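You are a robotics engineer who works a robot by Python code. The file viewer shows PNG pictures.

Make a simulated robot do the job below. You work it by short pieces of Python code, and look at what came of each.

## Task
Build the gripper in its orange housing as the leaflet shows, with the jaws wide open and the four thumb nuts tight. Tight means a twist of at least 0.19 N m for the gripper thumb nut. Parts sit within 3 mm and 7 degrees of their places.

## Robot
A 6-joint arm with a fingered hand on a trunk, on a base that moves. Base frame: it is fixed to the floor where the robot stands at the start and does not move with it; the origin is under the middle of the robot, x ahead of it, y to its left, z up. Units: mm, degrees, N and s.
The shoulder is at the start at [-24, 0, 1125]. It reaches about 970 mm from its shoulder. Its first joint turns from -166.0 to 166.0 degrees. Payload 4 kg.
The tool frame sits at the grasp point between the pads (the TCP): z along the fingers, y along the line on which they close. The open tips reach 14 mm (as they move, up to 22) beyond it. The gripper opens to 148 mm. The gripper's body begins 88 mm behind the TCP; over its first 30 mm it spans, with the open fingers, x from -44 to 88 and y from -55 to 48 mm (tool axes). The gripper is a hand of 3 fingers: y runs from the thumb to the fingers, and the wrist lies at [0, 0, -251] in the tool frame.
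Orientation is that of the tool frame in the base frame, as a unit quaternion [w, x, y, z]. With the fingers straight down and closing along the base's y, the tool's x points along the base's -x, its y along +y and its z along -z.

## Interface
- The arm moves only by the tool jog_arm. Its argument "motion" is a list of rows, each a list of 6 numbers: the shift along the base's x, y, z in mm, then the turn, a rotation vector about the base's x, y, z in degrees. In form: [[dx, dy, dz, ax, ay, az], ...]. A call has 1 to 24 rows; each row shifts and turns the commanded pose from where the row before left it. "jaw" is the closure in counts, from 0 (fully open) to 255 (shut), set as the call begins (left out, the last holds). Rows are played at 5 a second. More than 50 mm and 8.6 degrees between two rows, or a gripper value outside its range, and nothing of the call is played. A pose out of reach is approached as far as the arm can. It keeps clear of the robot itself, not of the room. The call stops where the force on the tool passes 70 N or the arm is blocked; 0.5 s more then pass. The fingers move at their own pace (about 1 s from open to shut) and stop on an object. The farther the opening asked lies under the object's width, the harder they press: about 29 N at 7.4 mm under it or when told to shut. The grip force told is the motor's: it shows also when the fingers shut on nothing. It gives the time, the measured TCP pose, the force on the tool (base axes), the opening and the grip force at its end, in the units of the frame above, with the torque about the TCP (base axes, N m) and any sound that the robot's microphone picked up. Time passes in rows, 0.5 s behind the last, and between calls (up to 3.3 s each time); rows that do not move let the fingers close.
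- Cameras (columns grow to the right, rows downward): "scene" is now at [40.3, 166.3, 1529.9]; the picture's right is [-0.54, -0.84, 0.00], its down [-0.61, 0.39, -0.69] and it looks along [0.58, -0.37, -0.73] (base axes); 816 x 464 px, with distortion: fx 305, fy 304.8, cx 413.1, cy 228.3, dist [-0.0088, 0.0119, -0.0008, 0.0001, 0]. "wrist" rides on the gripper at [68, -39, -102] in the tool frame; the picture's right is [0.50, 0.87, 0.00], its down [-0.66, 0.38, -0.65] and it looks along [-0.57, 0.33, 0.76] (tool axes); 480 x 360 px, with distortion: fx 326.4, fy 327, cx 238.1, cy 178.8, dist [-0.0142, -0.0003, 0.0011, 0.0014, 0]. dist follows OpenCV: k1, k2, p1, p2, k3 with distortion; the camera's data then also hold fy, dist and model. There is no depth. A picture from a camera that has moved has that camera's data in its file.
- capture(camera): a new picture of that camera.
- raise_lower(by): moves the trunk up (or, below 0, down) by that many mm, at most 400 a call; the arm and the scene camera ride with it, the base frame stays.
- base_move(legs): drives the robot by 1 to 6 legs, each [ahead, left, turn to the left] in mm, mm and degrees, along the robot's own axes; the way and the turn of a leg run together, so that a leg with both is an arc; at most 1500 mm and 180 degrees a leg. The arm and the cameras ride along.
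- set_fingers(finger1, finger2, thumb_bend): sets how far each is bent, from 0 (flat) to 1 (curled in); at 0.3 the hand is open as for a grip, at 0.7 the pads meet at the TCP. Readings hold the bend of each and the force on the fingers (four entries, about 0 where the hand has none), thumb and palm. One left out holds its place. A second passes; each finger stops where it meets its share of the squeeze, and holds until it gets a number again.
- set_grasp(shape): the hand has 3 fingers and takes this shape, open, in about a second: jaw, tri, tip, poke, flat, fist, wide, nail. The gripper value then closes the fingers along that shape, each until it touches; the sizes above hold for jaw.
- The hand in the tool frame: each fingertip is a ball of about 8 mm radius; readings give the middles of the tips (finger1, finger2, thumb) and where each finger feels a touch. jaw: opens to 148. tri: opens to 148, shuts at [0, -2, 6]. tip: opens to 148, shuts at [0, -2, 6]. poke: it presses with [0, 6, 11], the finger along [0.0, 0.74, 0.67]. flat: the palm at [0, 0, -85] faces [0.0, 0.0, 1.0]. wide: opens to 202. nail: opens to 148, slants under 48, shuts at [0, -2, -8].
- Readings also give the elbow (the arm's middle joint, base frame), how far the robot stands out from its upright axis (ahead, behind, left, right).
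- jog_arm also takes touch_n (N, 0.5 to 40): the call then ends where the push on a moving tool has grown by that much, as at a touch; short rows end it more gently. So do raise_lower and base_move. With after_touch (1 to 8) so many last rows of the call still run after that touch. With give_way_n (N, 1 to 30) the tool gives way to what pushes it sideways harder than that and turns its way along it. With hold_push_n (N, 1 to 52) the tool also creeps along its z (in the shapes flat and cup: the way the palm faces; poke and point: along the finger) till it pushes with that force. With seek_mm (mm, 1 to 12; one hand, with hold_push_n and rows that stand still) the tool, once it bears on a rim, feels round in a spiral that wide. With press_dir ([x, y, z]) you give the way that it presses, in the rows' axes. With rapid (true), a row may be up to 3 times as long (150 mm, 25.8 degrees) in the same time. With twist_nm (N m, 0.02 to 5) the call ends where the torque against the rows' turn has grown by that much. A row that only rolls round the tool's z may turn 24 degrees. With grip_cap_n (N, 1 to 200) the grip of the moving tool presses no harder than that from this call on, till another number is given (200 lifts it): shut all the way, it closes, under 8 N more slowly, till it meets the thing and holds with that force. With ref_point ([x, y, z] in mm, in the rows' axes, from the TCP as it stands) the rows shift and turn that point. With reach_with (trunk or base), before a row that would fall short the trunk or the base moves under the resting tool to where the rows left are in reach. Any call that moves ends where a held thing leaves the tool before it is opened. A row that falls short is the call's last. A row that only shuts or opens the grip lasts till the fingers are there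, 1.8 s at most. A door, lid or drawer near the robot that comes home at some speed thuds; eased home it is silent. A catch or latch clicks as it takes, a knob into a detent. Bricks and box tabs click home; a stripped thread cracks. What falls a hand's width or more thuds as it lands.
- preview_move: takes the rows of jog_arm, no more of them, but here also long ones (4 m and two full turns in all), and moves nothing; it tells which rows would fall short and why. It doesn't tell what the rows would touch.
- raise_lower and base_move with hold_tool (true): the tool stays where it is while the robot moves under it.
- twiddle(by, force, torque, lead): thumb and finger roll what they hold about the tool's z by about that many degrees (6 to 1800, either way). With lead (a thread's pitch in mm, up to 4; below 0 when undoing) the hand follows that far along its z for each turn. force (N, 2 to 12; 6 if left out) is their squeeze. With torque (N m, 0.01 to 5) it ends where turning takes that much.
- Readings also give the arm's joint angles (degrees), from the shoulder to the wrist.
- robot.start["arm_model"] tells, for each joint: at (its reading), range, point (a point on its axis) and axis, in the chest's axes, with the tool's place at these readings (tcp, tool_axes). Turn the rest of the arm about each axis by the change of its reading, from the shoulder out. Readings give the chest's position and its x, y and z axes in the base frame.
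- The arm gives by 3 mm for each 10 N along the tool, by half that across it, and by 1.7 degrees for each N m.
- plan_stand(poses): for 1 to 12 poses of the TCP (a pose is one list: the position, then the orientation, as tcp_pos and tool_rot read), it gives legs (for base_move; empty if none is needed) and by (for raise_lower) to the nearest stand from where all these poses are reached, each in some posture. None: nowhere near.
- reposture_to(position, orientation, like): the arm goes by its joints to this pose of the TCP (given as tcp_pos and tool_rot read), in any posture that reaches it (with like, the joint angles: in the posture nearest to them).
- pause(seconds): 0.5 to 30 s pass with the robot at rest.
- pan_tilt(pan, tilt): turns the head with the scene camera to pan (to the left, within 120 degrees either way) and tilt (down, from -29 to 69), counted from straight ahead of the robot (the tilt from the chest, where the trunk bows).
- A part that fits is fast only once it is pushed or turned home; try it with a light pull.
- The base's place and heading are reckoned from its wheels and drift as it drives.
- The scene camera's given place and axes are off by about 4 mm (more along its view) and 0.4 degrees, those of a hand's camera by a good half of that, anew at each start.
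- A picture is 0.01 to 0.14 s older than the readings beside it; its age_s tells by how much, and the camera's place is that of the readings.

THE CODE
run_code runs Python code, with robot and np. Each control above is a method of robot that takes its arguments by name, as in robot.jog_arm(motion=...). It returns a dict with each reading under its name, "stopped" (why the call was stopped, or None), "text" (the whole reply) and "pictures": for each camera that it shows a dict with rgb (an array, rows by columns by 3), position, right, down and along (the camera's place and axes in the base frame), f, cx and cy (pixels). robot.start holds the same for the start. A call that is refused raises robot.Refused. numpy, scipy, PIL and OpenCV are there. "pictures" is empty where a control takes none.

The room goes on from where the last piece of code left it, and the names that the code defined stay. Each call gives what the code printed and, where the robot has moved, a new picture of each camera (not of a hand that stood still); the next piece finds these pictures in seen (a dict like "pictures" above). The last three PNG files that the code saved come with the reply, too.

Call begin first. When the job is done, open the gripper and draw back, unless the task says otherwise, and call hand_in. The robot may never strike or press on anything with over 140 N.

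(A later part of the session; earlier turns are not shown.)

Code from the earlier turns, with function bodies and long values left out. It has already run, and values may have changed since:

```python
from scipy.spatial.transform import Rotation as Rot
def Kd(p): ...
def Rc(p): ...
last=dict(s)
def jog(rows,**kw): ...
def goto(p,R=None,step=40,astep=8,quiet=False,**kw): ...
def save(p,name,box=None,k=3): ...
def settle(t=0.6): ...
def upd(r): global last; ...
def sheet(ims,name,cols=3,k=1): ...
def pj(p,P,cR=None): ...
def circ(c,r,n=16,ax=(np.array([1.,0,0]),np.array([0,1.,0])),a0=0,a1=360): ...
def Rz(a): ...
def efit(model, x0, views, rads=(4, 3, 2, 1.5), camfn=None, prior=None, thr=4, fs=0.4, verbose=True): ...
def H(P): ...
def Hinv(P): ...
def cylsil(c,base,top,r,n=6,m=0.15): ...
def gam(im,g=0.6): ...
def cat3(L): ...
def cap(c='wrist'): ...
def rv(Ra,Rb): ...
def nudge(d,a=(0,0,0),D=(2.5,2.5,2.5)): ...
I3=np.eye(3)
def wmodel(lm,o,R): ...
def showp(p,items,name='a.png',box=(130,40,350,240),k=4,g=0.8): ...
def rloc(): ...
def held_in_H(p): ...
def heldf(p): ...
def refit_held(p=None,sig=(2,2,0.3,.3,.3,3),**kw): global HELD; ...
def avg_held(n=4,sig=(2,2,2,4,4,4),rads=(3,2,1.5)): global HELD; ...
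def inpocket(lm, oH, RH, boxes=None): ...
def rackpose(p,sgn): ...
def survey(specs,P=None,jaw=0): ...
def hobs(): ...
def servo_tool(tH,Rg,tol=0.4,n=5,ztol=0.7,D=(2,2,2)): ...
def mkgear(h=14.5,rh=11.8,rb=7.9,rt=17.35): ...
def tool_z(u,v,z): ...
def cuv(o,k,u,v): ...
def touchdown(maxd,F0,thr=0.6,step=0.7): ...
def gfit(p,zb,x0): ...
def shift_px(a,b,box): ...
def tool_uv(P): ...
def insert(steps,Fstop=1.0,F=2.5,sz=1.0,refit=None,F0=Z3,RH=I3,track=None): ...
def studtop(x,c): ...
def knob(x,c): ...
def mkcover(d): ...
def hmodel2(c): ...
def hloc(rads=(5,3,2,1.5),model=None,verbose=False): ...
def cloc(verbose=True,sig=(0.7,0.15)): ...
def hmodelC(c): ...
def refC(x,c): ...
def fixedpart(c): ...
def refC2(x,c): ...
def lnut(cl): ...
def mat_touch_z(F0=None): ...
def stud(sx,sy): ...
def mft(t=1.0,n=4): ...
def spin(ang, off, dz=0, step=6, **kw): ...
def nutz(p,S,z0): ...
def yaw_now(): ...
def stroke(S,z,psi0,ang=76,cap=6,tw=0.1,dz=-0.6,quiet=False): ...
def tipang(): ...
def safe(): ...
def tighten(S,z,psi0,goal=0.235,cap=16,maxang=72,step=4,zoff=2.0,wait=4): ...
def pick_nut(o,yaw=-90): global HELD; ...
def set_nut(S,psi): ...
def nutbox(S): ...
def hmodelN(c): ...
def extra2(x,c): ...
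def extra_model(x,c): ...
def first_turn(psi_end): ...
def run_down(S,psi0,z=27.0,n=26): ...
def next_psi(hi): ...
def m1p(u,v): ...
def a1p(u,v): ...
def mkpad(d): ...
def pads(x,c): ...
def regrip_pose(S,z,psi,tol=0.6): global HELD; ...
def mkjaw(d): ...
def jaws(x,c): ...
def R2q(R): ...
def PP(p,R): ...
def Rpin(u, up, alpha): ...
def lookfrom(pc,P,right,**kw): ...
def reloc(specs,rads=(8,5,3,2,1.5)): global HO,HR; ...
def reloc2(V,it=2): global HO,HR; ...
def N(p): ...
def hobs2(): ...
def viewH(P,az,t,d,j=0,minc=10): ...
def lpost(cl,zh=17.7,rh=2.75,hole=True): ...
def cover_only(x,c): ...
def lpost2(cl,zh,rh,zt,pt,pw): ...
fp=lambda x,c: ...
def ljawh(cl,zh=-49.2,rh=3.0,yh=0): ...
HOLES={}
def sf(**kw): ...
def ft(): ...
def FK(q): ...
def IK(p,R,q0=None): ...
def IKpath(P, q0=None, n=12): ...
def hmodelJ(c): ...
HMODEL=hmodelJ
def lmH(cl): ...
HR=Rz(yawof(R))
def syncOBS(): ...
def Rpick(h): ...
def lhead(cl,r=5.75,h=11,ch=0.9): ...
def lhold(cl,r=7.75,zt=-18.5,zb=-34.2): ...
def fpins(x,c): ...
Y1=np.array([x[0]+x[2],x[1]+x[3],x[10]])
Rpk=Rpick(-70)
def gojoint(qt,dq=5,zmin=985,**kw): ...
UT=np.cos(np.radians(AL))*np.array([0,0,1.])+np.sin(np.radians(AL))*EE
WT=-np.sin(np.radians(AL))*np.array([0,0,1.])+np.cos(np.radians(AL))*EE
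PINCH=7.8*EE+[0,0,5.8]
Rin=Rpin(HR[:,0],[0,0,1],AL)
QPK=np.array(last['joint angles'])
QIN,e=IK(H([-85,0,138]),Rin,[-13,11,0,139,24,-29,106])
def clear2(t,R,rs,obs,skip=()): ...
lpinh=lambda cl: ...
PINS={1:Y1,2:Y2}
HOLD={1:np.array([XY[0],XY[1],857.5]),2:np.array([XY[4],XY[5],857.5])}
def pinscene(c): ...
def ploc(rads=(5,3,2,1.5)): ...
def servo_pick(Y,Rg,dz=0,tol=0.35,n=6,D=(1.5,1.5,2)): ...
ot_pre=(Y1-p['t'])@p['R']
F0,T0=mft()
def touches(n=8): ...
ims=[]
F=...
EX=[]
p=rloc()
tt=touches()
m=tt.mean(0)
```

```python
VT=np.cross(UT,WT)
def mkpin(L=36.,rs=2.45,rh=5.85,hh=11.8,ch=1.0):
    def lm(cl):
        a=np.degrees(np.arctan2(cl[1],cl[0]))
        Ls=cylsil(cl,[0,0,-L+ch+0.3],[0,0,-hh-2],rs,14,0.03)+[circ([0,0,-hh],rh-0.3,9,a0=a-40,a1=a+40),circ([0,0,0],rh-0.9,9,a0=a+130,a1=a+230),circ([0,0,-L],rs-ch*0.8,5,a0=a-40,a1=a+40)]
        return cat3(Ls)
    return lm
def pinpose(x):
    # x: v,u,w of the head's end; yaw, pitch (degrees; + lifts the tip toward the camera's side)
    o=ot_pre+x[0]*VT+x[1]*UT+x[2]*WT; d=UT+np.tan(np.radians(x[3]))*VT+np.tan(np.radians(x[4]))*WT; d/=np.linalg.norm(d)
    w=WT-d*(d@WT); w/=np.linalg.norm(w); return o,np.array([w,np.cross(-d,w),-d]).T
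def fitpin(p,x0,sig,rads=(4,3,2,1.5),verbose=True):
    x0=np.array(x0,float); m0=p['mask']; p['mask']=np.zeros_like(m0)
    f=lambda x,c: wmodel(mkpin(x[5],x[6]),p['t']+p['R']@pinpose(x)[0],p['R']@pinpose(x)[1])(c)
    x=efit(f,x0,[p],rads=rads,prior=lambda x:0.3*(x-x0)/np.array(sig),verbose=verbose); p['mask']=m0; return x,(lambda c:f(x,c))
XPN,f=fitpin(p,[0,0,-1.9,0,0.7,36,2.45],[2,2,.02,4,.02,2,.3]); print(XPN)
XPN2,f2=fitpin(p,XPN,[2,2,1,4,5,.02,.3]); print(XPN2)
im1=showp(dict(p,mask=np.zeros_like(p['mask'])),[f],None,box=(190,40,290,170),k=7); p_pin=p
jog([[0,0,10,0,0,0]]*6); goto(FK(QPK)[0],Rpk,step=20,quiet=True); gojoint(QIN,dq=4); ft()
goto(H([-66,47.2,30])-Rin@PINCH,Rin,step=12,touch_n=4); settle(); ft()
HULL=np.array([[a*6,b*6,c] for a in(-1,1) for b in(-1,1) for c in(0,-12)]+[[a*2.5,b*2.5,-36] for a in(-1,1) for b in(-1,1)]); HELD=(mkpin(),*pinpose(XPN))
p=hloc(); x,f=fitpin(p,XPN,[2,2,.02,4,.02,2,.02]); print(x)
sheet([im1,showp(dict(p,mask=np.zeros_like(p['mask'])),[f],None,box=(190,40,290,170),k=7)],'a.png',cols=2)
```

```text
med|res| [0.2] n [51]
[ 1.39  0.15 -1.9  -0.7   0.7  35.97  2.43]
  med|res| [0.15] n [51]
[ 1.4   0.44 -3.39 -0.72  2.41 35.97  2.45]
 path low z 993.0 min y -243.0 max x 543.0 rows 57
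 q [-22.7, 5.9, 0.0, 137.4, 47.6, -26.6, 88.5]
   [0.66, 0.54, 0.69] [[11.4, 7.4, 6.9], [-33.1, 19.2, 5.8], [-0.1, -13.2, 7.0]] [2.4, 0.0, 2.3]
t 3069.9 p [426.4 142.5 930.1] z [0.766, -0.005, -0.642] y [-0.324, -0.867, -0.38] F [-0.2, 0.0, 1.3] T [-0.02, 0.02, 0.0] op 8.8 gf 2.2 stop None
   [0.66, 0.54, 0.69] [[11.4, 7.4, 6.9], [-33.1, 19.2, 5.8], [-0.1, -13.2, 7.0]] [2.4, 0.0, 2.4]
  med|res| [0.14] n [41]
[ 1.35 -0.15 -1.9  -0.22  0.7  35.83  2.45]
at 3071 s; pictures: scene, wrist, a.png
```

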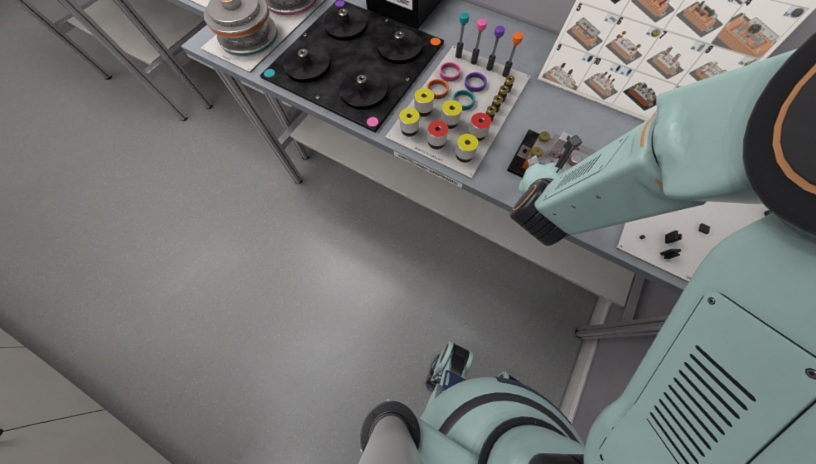

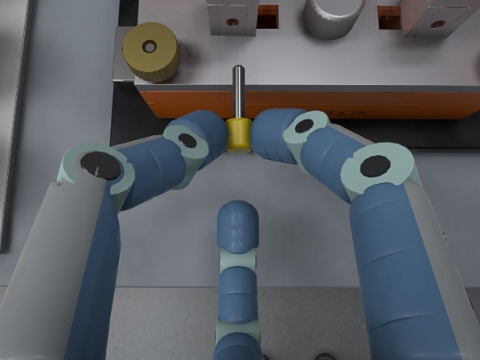

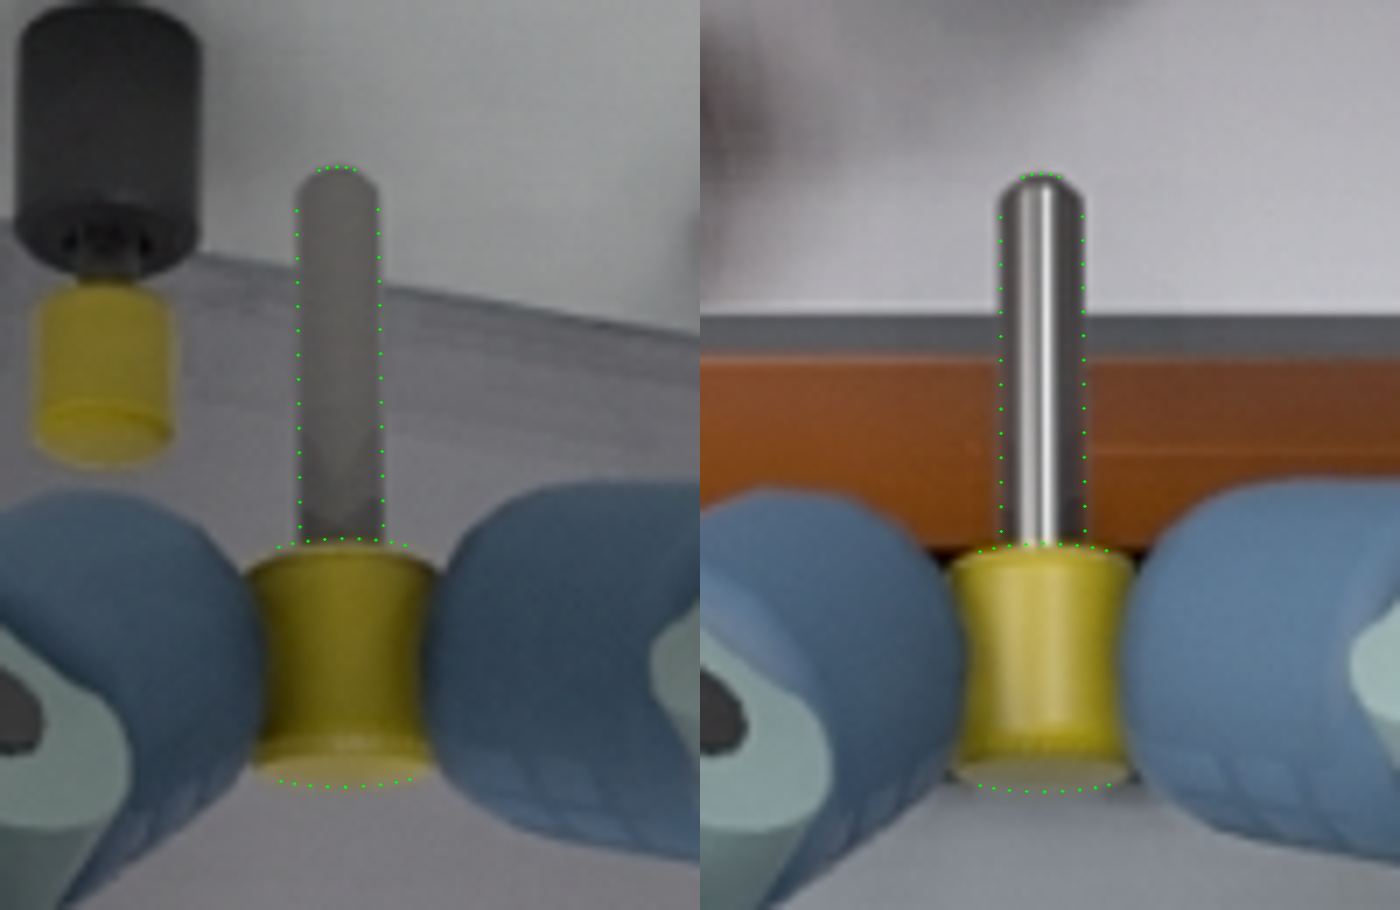

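```python
def Rx(a): return Rot.from_euler('x',a,degrees=True).as_matrix()
def pin_state(refit=True,sig=[2,2,.02,4,.02,.02,.02]):
    global XPN,HELD
    HELD=(mkpin(),*pinpose(XPN)); p=hloc(rads=(4,2,1.5))
    if refit: XPN,f=fitpin(p,XPN,sig,verbose=False); HELD=(mkpin(),*pinpose(XPN))
    o,R=held_in_H(p); return p,o-R[:,2]*XPN[5],-R[:,2],R
def servo_pin(tip,roll,yaw=0,tol=0.2,n=9,D=(-2.5,2,2)):
    k=0; RH=Rz(yaw)@Rx(roll)@np.array([[0,0,1.],[0,1,0],[-1,0,0]]).T; log=[]
    for i in range(n):
        p,t,d,R=pin_state(); e=np.array(tip)-t; a=rv(RH,R); log.append(e.round(2).tolist())
        if (np.linalg.norm(e[1:])<tol*(1+.12*i) and abs(e[0])<0.7 and abs(a).max()<0.8) or i==n-1: break
        a=np.where(abs(a)>0.5,a,0); tt=HELD[1]-HELD[2][:,2]*XPN[5]
        Rn=Rot.from_rotvec(np.radians(HR@a)).as_matrix()@p['R']; dd=H(tip)-Rn@tt-p['t']
        k=1 if (np.linalg.norm(dd)>1.3 or abs(a).max()>1) else k+1
        nudge(dd/min(k,3),HR@a,D)
    print(' tip',t,'dir',d.round(3).tolist(),'a',a,log); return p
XPN=x.copy(); HOLES[1][2]=19.05; HOLES[-1][2]=19.05
ROLL=8; RHp=Rx(ROLL)@np.array([[0,0,1.],[0,1,0],[-1,0,0]]).T; ot_,Rt_=pinpose(XPN); Rg=HR@RHp@Rt_.T; print(rv(Rg,Rin))
tt=ot_-Rt_[:,2]*XPN[5]
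for dx in(-3,3,6,9,12): print(dx,clear2(H(HOLES[1]+[dx,0,0])-Rg@tt,Rg,(14,39,14),hobs2()))
goto(H(HOLES[1]+[-10,0,1.5])-Rg@tt,Rg,step=5,astep=3,touch_n=3); settle()
p=servo_pin(HOLES[1]+[-2.5,0,0],ROLL,yaw=-0.5)
def showpin(p,name='a.png',box=(170,0,310,170),k=6):
    q=dict(p,mask=np.zeros_like(p['mask'])); hf=lambda c: cat3([(lambda m:(H(m[0]),m[1]@HR.T))(circ(HOLES[s],2.8,14,ax=(np.array([0,1.,0]),np.array([0,0,1.])))) for s in(1,-1)])
    return showp(q,[heldf(p),hf,HMODEL],name,box=box,k=k)
showpin(p);
```

```text
[ 8.    0.67 -0.17]
-3 (5.7, 'body', 0)
3 (3.1, 'body', 0)
6 (2.9, 'body', 0)
9 (2.7, 'nut2', 50)
12 (1.6, 'nut2', 50)
t 3071.7 p [444.9 146.3 924.4] z [0.757, 0.088, -0.647] y [-0.336, -0.798, -0.501] F [-0.4, -0.3, -0.2] T [0.0, 0.02, 0.02] op 8.8 gf 1.8 stop None
 tip [-12.76  47.23  19.27] dir [1.0, -0.003, 0.004] a [-0.41  0.24 -0.36] [[6.9, -0.92, -2.44], [-0.17, 0.44, -0.32], [0.42, 0.14, -0.23], [-0.41, -0.44, 0.04], [-0.33, 0.25, -0.5], [-0.34, -0.03, -0.22]]
at 3080 s; pictures: scene, wrist, a.png
```

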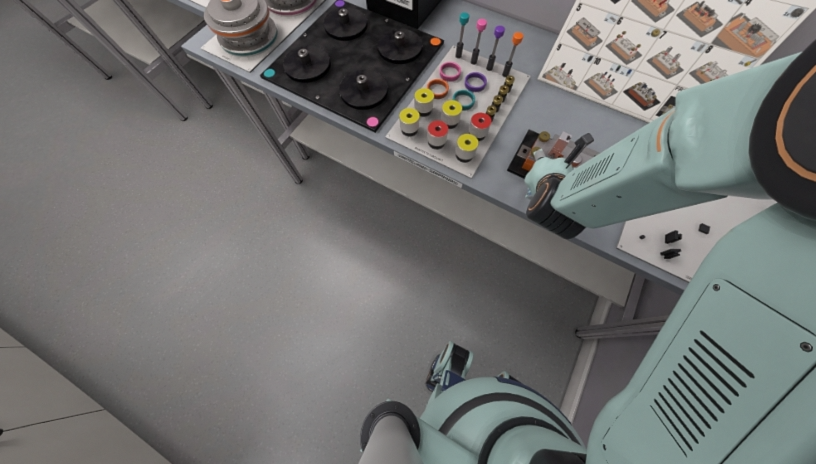

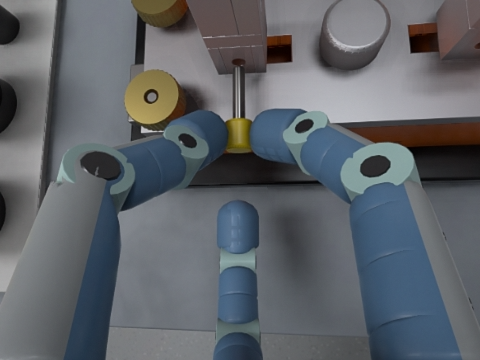

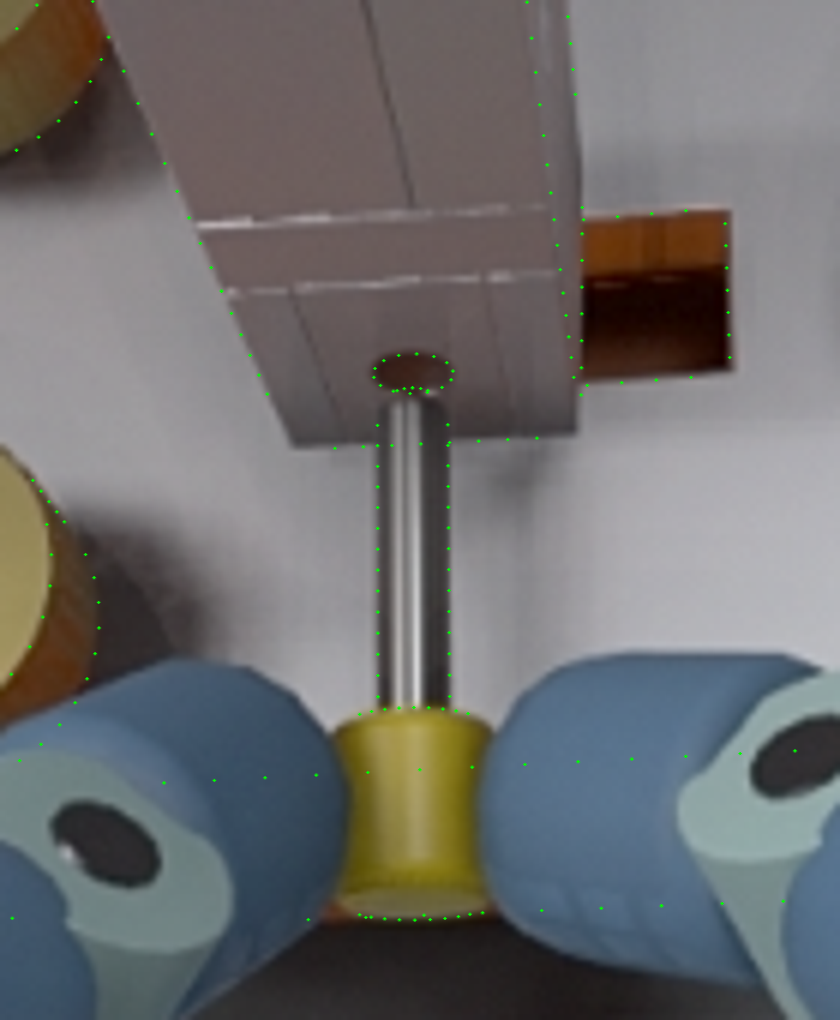

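```python
F0=mft(n=6)[0]; print(F0); pt_=p
def pin_adv(steps,Fstop=0.7,dyz=(0,0),F=1.5):
    ims=[]
    for n in steps:
        r=jog([[*map(float,HR@[1.0,*dyz]),0,0,0]]*n,touch_n=F); Fm=mft(n=3)[0]-F0; p,t,d,R=pin_state(refit=False)
        print(' tip',t,'F',Fm,[last['finger forces'][i] for i in(0,4)],shift_px(pt_,p,(226,112,252,156))); ims.append(gam(p['rgb'],0.8)[30:165,200:280])
        if Fm[0]<-Fstop or r['stopped']: break
    sheet(ims,'a.png',cols=len(ims),k=4); return p
p=pin_adv([1,1,1,1,1,1])
```

```text
[ 0.06 -0.02 -0.03]
 tip [-11.97  47.74  19.36] F [ 0.04 -0.07  0.  ] [2.3, 2.4] (array([-0.  ,  0.18]), 0.99)
 tip [-10.62  47.36  19.34] F [-0.12  0.01 -0.07] [2.4, 2.4] (array([-0.  ,  0.12]), 0.98)
 tip [-9.81 47.85 19.42] F [-0.14 -0.29  0.38] [0.2, 0.2] (array([-2.38,  6.4 ]), 0.67)
 tip [-9.12 47.74 19.32] F [-0.79  0.27  1.58] [0.7, 1.1] (array([-0.77,  7.22]), 0.67)
at 3092 s; pictures: scene, wrist, a.png
```

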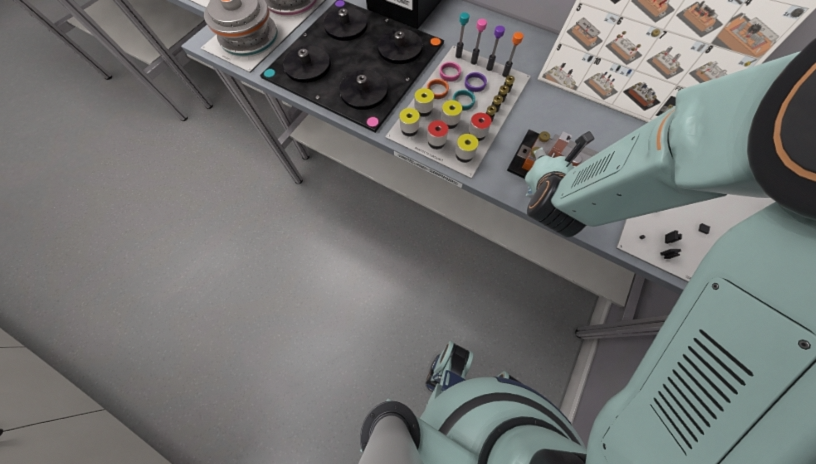

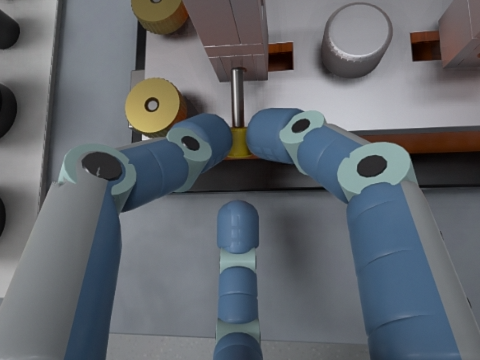

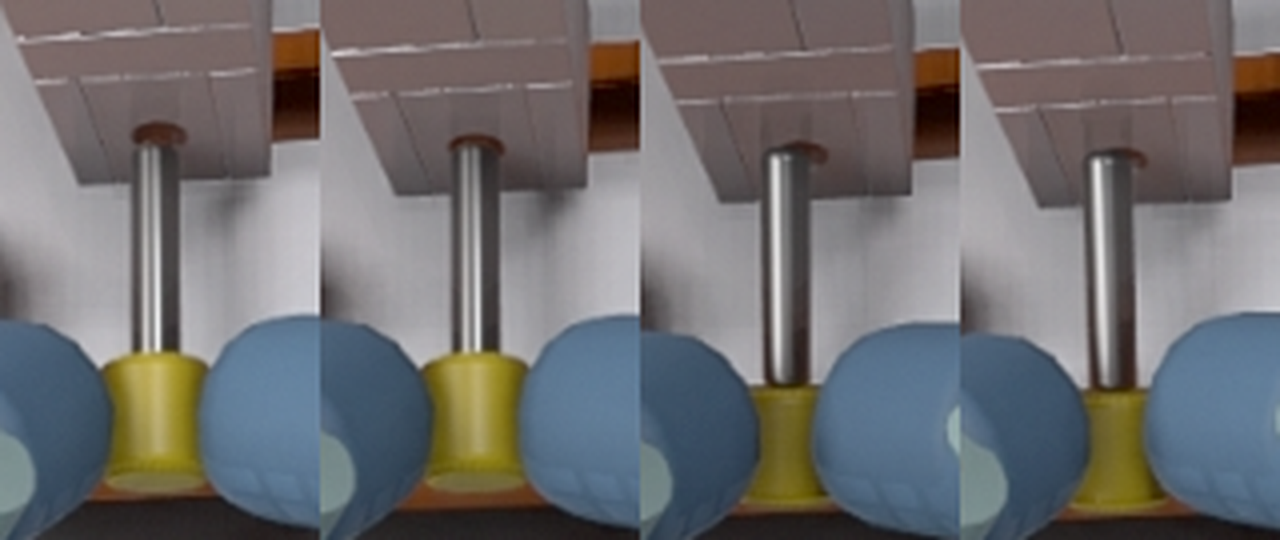

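```python
print(last['text'])
HELD=(mkpin(),*pinpose(XPN)); p=hloc(rads=(4,2,1.5)); print(Hinv(p['t']))
tt=touches(6); print('touch H',Hinv(tt@p['R'].T+p['t']),'balls',Hinv(np.array(last['fingertips'])@p['R'].T+p['t']))
save(gam(p['rgb'],0.7),'a.png',box=(190,45,290,175),k=9)
upd(robot.pan_tilt(pan=-5,tilt=55)); s=cap('scene'); u,v=pj(s,H([-30,47,15]),(np.array(s['position']),Rc(s)))[0].astype(int); save(s,'b.png',box=(u-50,v-40,u+50,v+40),k=9)
```

```text
time: 3091.8
tcp_pos: [454.8, 146.2, 921.6]
tool_rot: [-0.171, 0.865, -0.267, 0.389]
contact_force: [0.2, 0.9, 1.1]
mean force: [-0.72, 0.82, 1.57]
ft_torque: [-0.03, 0.02, 0.02]
opening: 6.3
grip_force: 0.9
shape: fingers
bend: [0.67, 0.54, 0.68]
finger forces: [0.7, 0.0, 0.0, 0.0, 1.1, 0.0]
fingertips: [[11.8, 6.3, 7.1], [-33.1, 19.2, 5.8], [-0.5, -11.8, 5.8]]
touch: [[6.6, 2.2, 9.5], -, [1.3, -6.5, 10.2]]
joint angles: [-23.0, 28.7, 0.0, 130.7, 23.3, -38.5, 120.4]
elbow: [161.5, 62.9, 1409.5]
trunk travel left (down, up): [-276.0, 41.0]
robot x, y, heading: [-49.5, -22.5, -0.2]
stands out: [528.0, 277.0, 382.0, 260.0]
chest position: [-105.6, -19.1, 1130.3]
chest axes: [[0.9913, -0.003, -0.1314], [0.003, 1.0, 0.0], [0.1314, -0.0004, 0.9913]]
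head pan, tilt: [29.9, 68.8]
[-49.01  48.87  19.37]
touch H [[-38.16  44.75  16.53]
 [-38.84  54.25  16.61]] balls [[-40.69  37.74  18.91]
 [-69.48  53.67 -13.12]
 [-40.69  58.4   21.24]]
at 3096 s; pictures: scene, wrist, a.png, b.png
```

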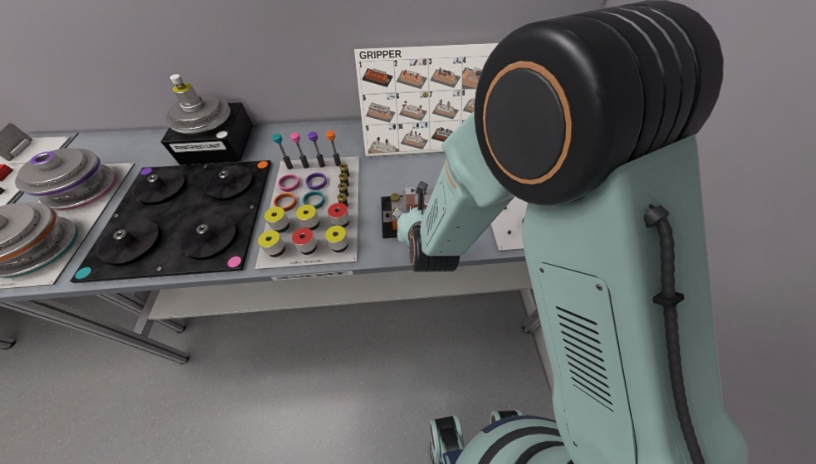

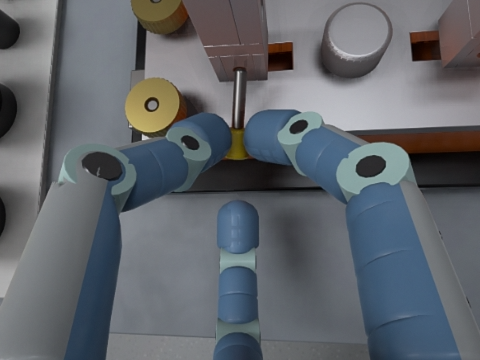

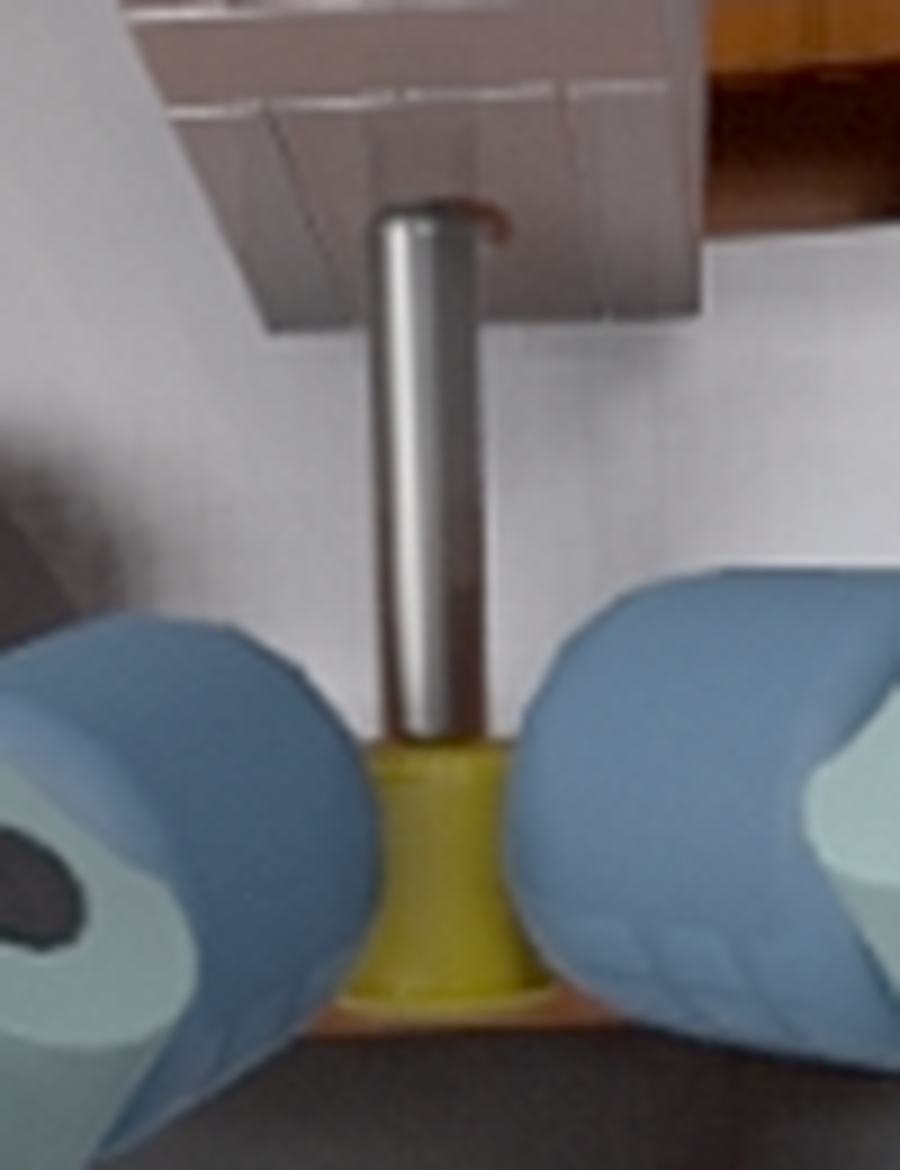

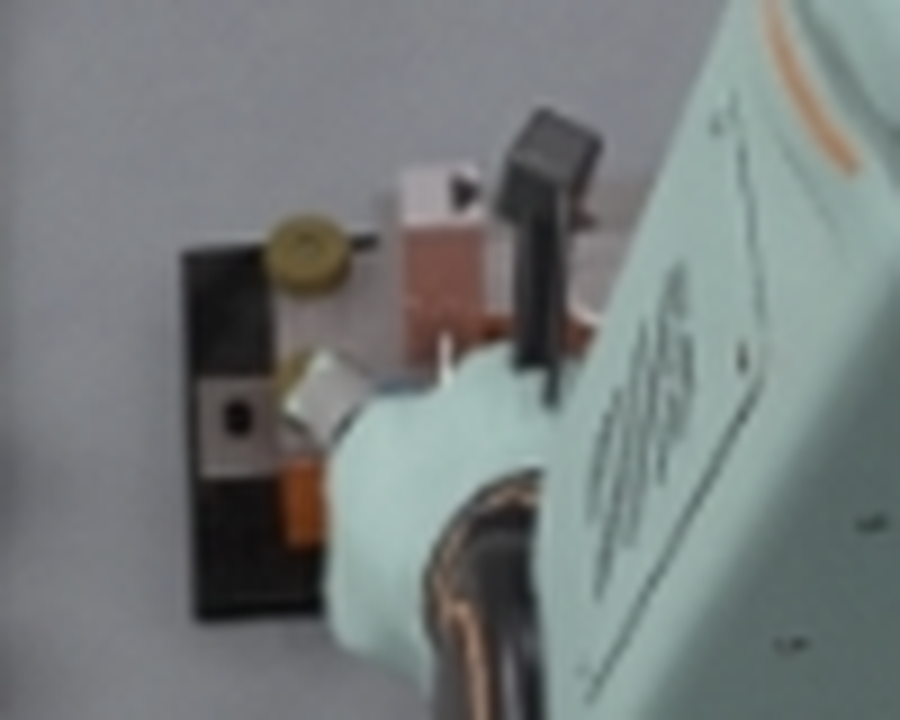

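```python
def pinH(p,x):
    o,R=pinpose(x); o=Hinv(p['t']+p['R']@o); R=HR.T@p['R']@R; d=-R[:,2]
    return 'end %s tip %s pitch %.1f yaw %.1f'%(o,o+d*x[5],np.degrees(np.arcsin(d[2])),np.degrees(np.arctan2(d[1],d[0])))
x,f=fitpin(p,[1.0,-0.5,-9,0,20,35.9,2.45],[2,3,5,4,10,.02,.02]); print(x,pinH(p,x)); XS=x
ims=[showp(dict(p,mask=np.zeros_like(p['mask'])),[f],None,box=(195,45,285,205),k=4)]
for b in (0.58,0.61,0.63,0.64):
    sf(finger2=b); Fm=mft(n=3)[0]-F0; print(b,Fm,end=''); ft(); q=hloc(rads=(4,2,1.5)); ims.append(showp(dict(q,mask=np.zeros_like(p['mask'])),[f],None,box=(195,45,285,205),k=4))
    if last['finger forces'][1]>0.25: break
sheet(ims,'a.png',cols=len(ims))
```

```text
med|res| [0.19] n [44]
[  1.18  -0.56 -10.    -1.08  12.03  35.9    2.47] end [-45.34  49.11  11.23] tip [-10.16  48.58  18.38] pitch 11.5 yaw -0.9
0.58 [-0.71  0.04  1.38]   [0.68, 0.57, 0.68] [[9.4, 7.1, 5.8], [-28.4, 16.1, 5.9], [-0.8, -11.7, 6.1]] [1.0, 0.0, 1.5]
0.61 [-0.66 -0.04  1.05]   [0.68, 0.61, 0.68] [[10.6, 4.2, 6.5], [-20.8, 12.1, 6.4], [-0.1, -12.4, 6.6]] [1.1, 0.0, 1.3]
0.63 [-0.49 -0.34  0.41]   [0.68, 0.63, 0.67] [[10.0, 5.3, 6.7], [-18.4, 10.7, 6.5], [0.1, -11.7, 4.9]] [1.2, 0.0, 1.2]
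0.64 [-1.06  0.55  1.97]   [0.68, 0.64, 0.69] [[10.0, 6.8, 7.5], [-17.1, 8.9, 5.3], [0.3, -11.1, 6.5]] [1.2, 0.1, 2.1]
at 3106 s; pictures: scene, wrist, a.png
```

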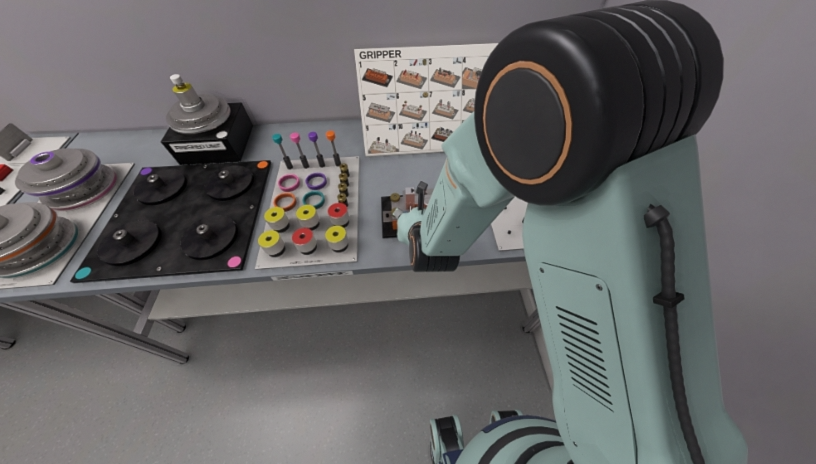

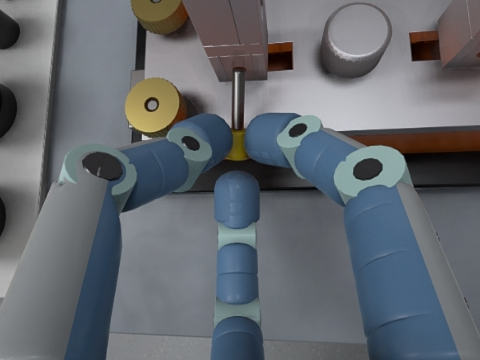

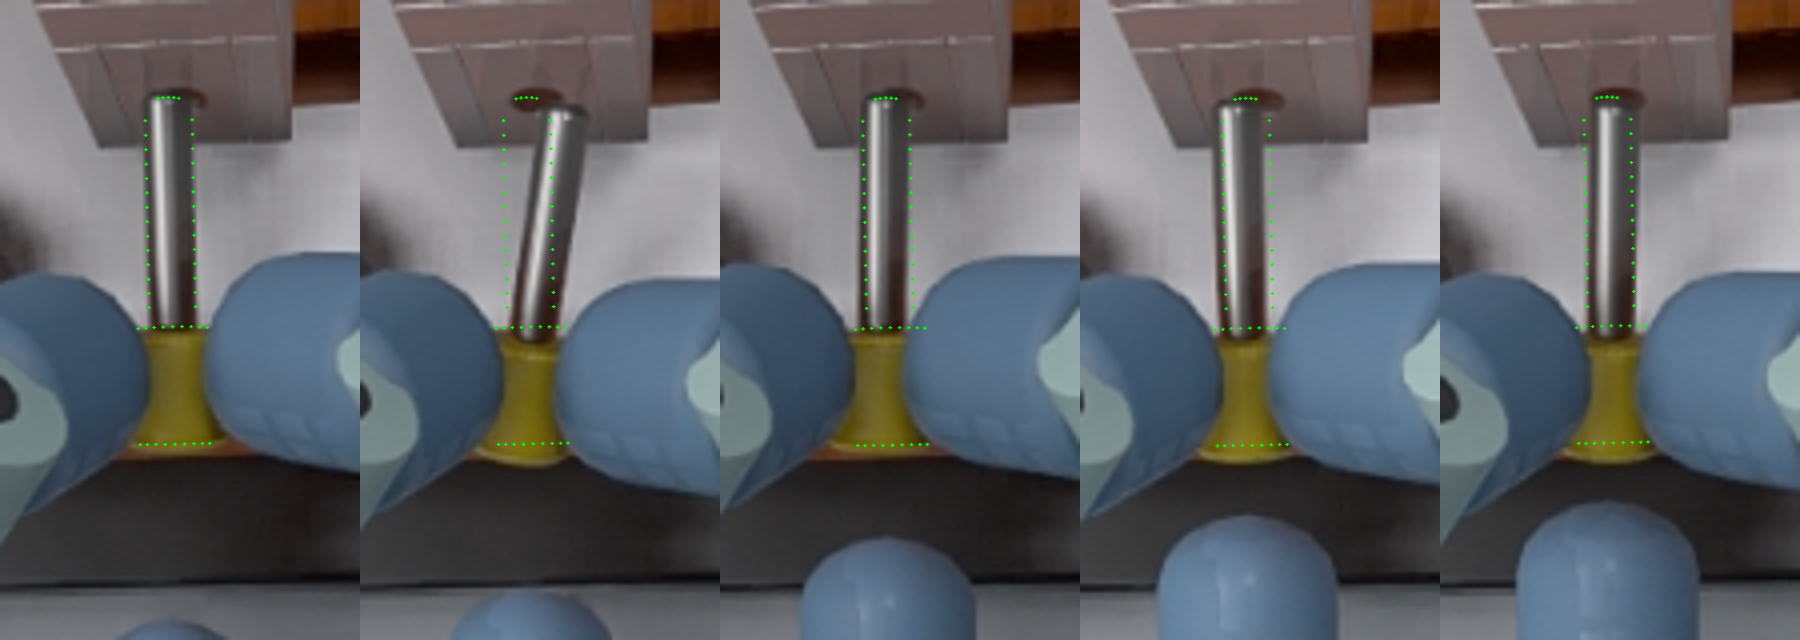

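```python
ims=[]
for b in (0.655,0.665,0.675,0.685,0.695):
    sf(finger2=b); Fm=mft(n=1)[0]-F0; print(b,Fm,end=''); ft(); q=rloc(); ims.append(gam(q['rgb'],0.8)[45:205,195:285])
    if last['finger forces'][1]>0.5: break
sheet(ims,'a.png',cols=len(ims),k=4); print(last['touch'])
```

```text
0.655 [-0.88 -0.04  1.57]   [0.68, 0.65, 0.68] [[10.8, 4.7, 6.0], [-15.0, 7.5, 5.6], [0.0, -13.3, 5.4]] [1.0, 0.0, 1.1]
0.665 [-1.19  0.15  1.46]   [0.67, 0.66, 0.69] [[10.6, 7.0, 5.8], [-14.2, 7.5, 5.6], [0.0, -10.8, 6.4]] [0.8, 0.0, 1.9]
0.675 [-1.    0.99  2.08]   [0.68, 0.67, 0.69] [[9.6, 7.0, 6.4], [-13.0, 7.3, 6.1], [0.0, -10.8, 6.4]] [0.7, 0.0, 2.2]
0.685 [-0.48  0.51  1.07]   [0.68, 0.68, 0.68] [[10.1, 6.0, 5.5], [-9.8, 6.0, 5.5], [0.0, -11.9, 6.1]] [0.9, 0.0, 1.7]
0.695 [-0.9  0.4  0.2]   [0.68, 0.69, 0.68] [[10.1, 6.0, 5.5], [-7.6, 5.3, 6.1], [0.0, -11.9, 6.1]] [0.8, 0.9, 1.0]
[[6.6, 2.2, 8.6], [-3.1, 2.4, 9.2], [0.9, -6.4, 9.7]]
at 3114 s; pictures: scene, wrist, a.png
```

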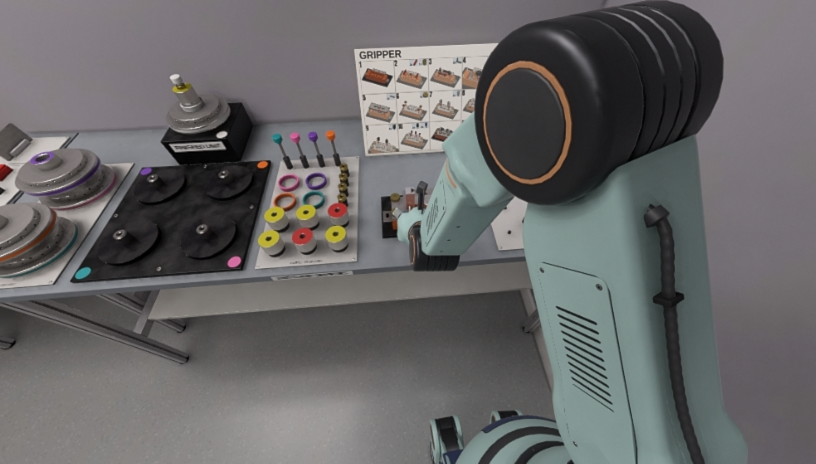

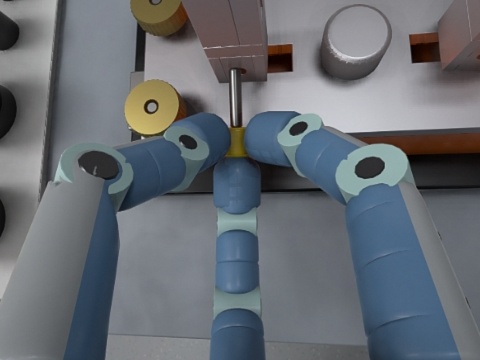

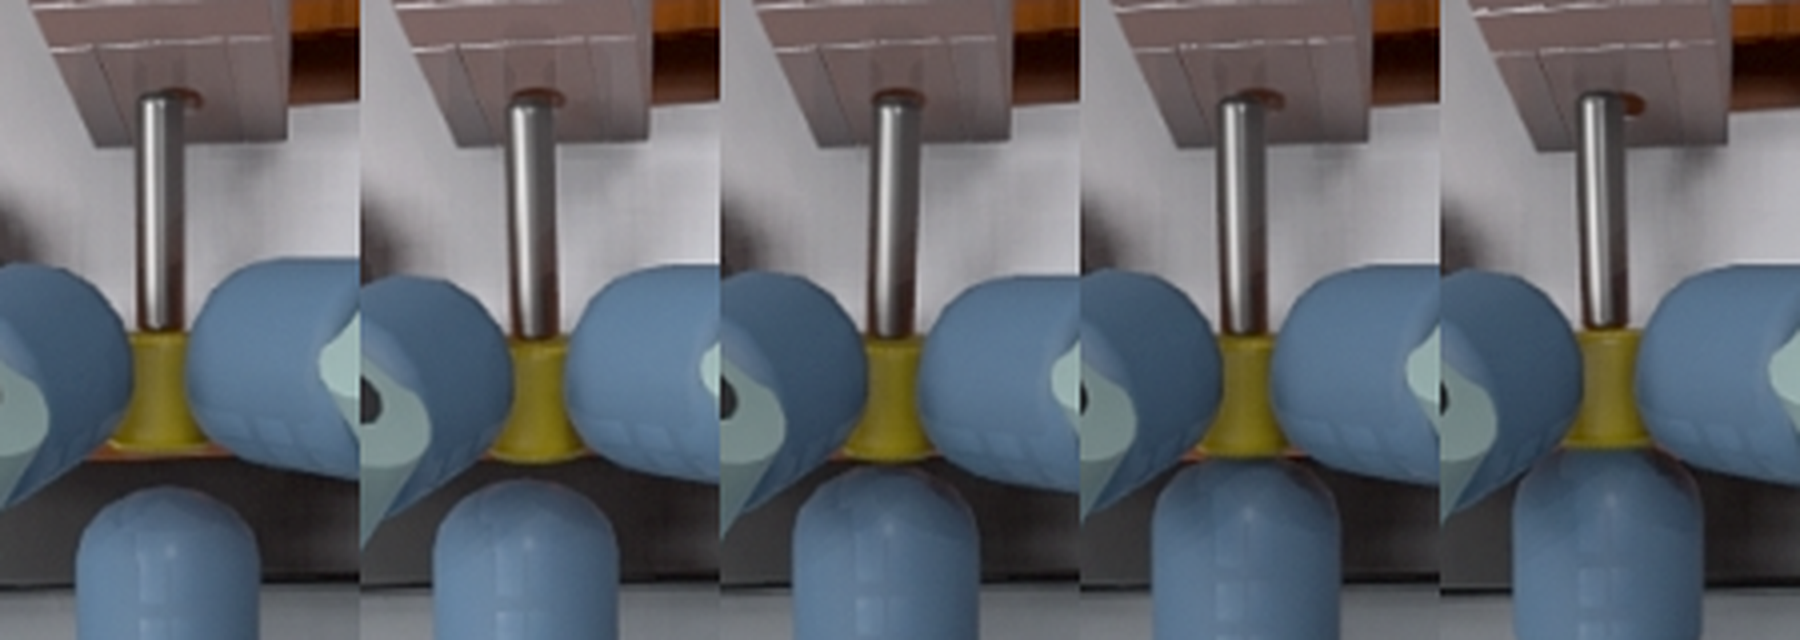

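```python
ims=[]
for i in range(5):
    Fm=mft(n=2)[0]-F0; print(Fm,end=''); ft(); q=rloc(); ims.append(gam(q['rgb'],0.8)[45:205,195:285])
sheet(ims,'a.png',cols=len(ims),k=4); print(last['touch'])
p=hloc(rads=(4,2,1.5)); print(Hinv(p['t']))
x,f=fitpin(p,[0,0,-10,-3,16,35.9,2.45],[2,3,5,4,10,.02,.02]); print(x,pinH(p,x))
showp(dict(p,mask=np.zeros_like(p['mask'])),[f,HMODEL],'b.png',box=(190,40,290,175),k=8);
```

```text
[-0.82  0.13  0.78]   [0.68, 0.69, 0.68] [[10.1, 6.0, 5.5], [-7.6, 5.3, 6.1], [0.0, -11.9, 6.1]] [0.7, 0.8, 1.0]
[-0.91  0.21  0.7 ]   [0.68, 0.69, 0.68] [[10.1, 6.0, 5.5], [-7.6, 5.3, 6.1], [0.0, -11.9, 6.1]] [0.6, 0.7, 1.0]
[-0.86  0.12  1.  ]   [0.68, 0.69, 0.68] [[10.1, 6.0, 5.5], [-7.6, 5.3, 6.1], [0.0, -11.9, 6.1]] [0.7, 0.8, 1.0]
[-0.52  0.13  0.95]   [0.68, 0.69, 0.68] [[10.1, 6.0, 5.5], [-7.6, 5.3, 6.1], [0.0, -11.9, 6.1]] [0.8, 0.8, 1.0]
[-1.31  0.03  0.79]   [0.68, 0.69, 0.68] [[10.1, 6.0, 5.5], [-7.6, 5.3, 6.1], [0.0, -11.9, 6.1]] [0.7, 0.9, 1.0]
[[5.9, 1.6, 9.1], [-2.4, 1.8, 8.7], [0.7, -6.1, 10.1]]
[-48.35  48.64  19.51]
  med|res| [0.13] n [47]
[ 0.43 -1.09 -8.92 -1.31 11.09 35.9   2.48] end [-45.19  49.46  12.55] tip [-9.91 49.14 19.14] pitch 10.6 yaw -0.5
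at 3120 s; pictures: scene, wrist, a.png, b.png
```

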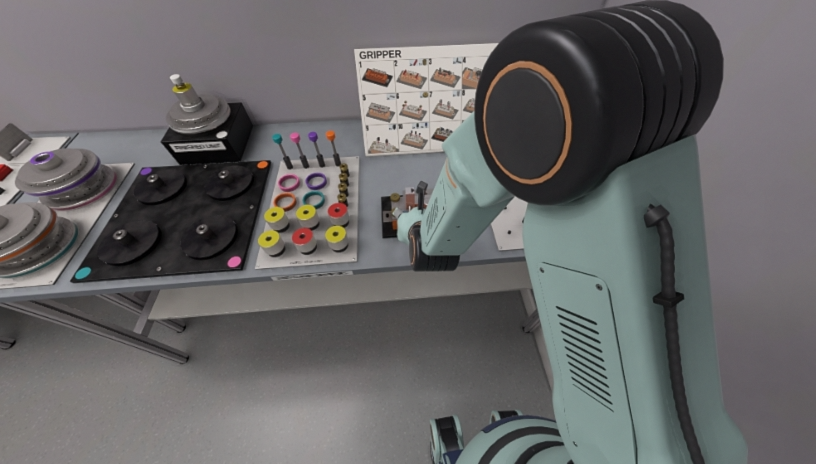

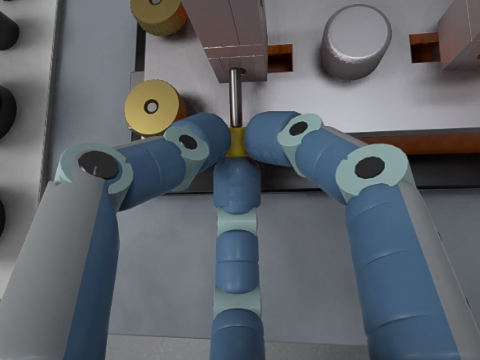

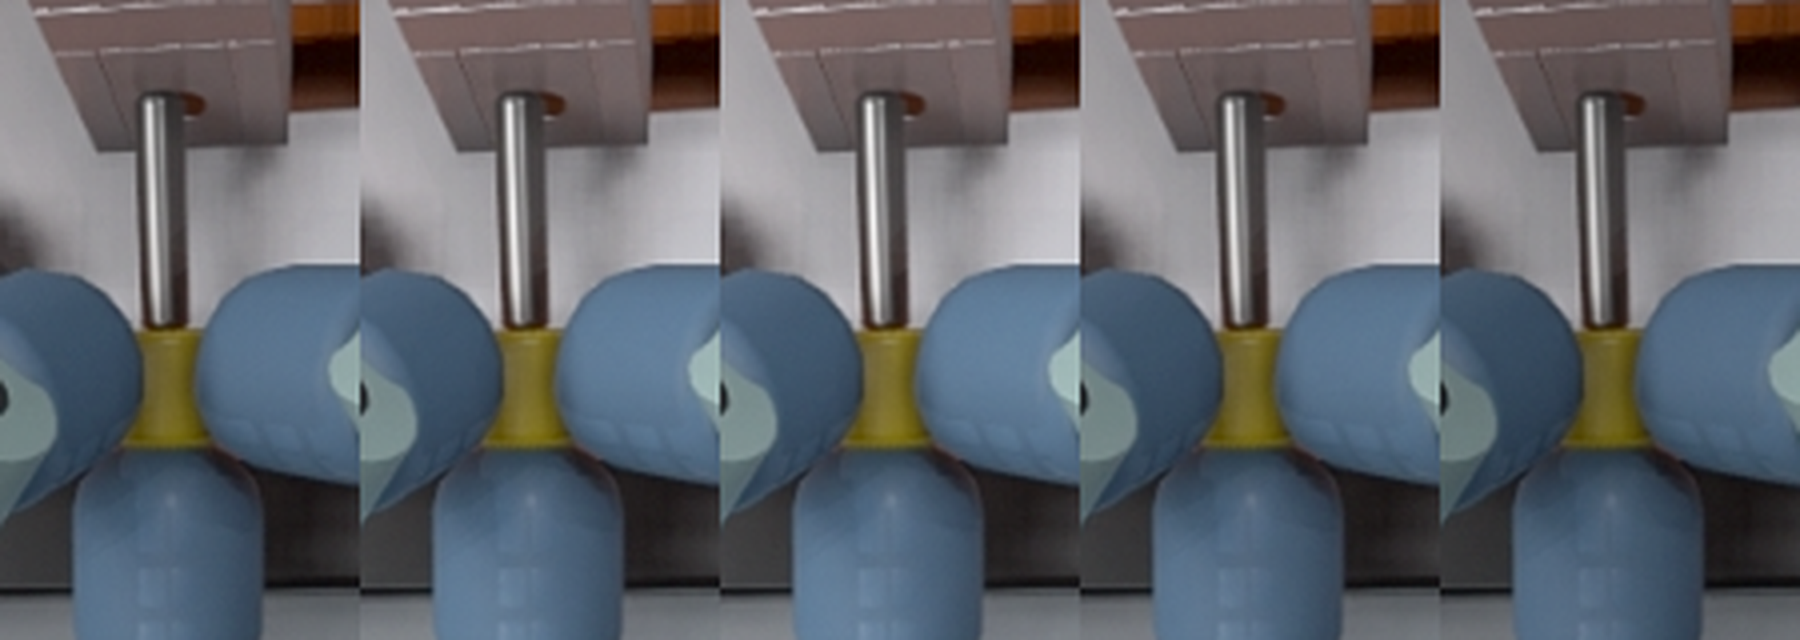

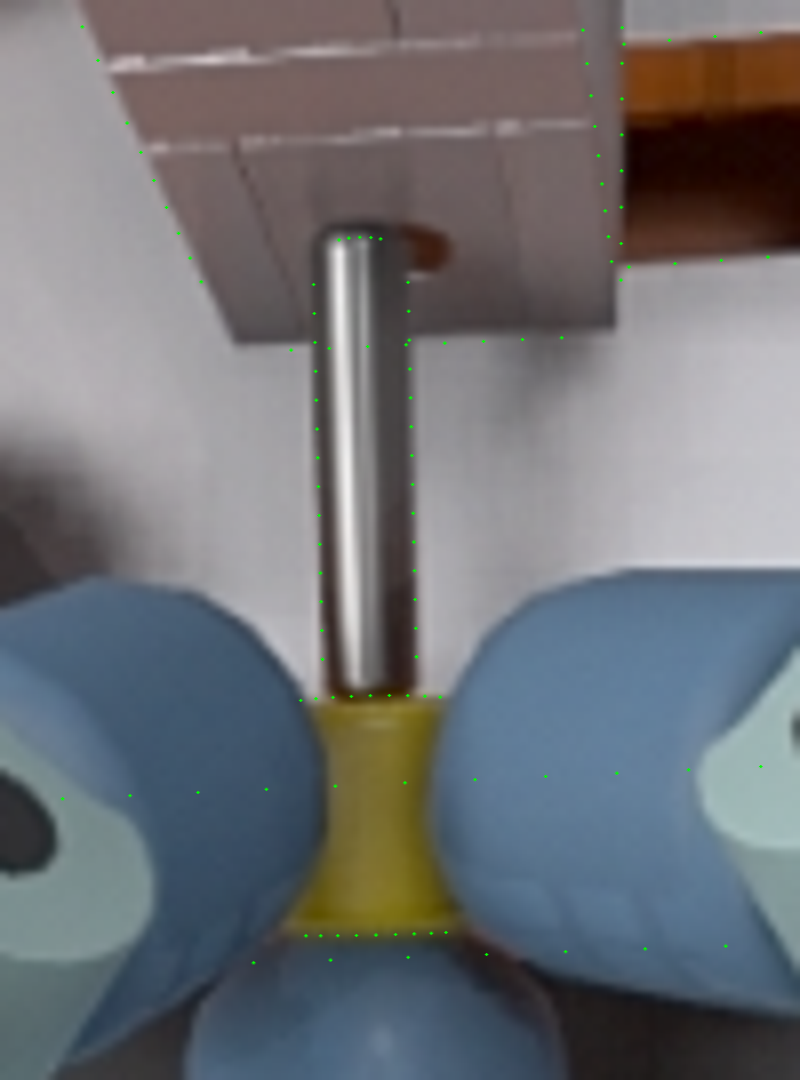

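```python
def look_pin(x0=None,name=None,k=5):
    global XS
    p=hloc(rads=(4,2,1.5)); x,f=fitpin(p,XS if x0 is None else x0,[2,3,5,4,10,.02,.02],verbose=False); XS=x; print('  tcp',Hinv(p['t']),pinH(p,x))
    return gam(p['rgb'],0.8)[40:190,195:285]
def hj(d,n=1,a=(0,0,0),**kw): return jog([[*map(float,HR@np.array(d,float)/n),*map(float,HR@np.array(a,float)/n)]]*n,**kw)
XS=x; ims=[]
hj([-0.7,-2.2,0],n=3)
for i in range(3):
    Fm=mft(n=2)[0]-F0; print(Fm,end=''); ft(); ims.append(look_pin())
sheet(ims,'a.png',cols=len(ims),k=6)
```

```text
[-0.36  0.1   0.92]   [0.68, 0.69, 0.68] [[10.1, 6.0, 5.5], [-7.6, 5.3, 6.1], [0.0, -11.9, 6.1]] [0.5, 0.5, 1.4]
  tcp [-49.05  46.9   19.12] end [-46.49  47.11  16.1 ] tip [-11.37  47.29  23.51] pitch 11.9 yaw 0.3
[-0.55  0.23  0.98]   [0.68, 0.69, 0.68] [[10.1, 6.0, 5.5], [-7.6, 5.3, 6.1], [0.0, -11.9, 6.1]] [0.5, 0.5, 1.2]
  tcp [-49.05  46.89  19.11] end [-46.48  47.1   16.11] tip [-11.34  47.29  23.46] pitch 11.8 yaw 0.3
[-0.68 -0.06  0.92]   [0.68, 0.69, 0.68] [[10.1, 6.0, 5.5], [-7.6, 5.3, 6.1], [0.0, -11.9, 6.1]] [0.6, 0.5, 1.2]
  tcp [-49.05  46.89  19.12] end [-46.48  47.03  16.23] tip [-11.31  47.31  23.4 ] pitch 11.5 yaw 0.4
at 3123 s; pictures: scene, wrist, a.png
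```

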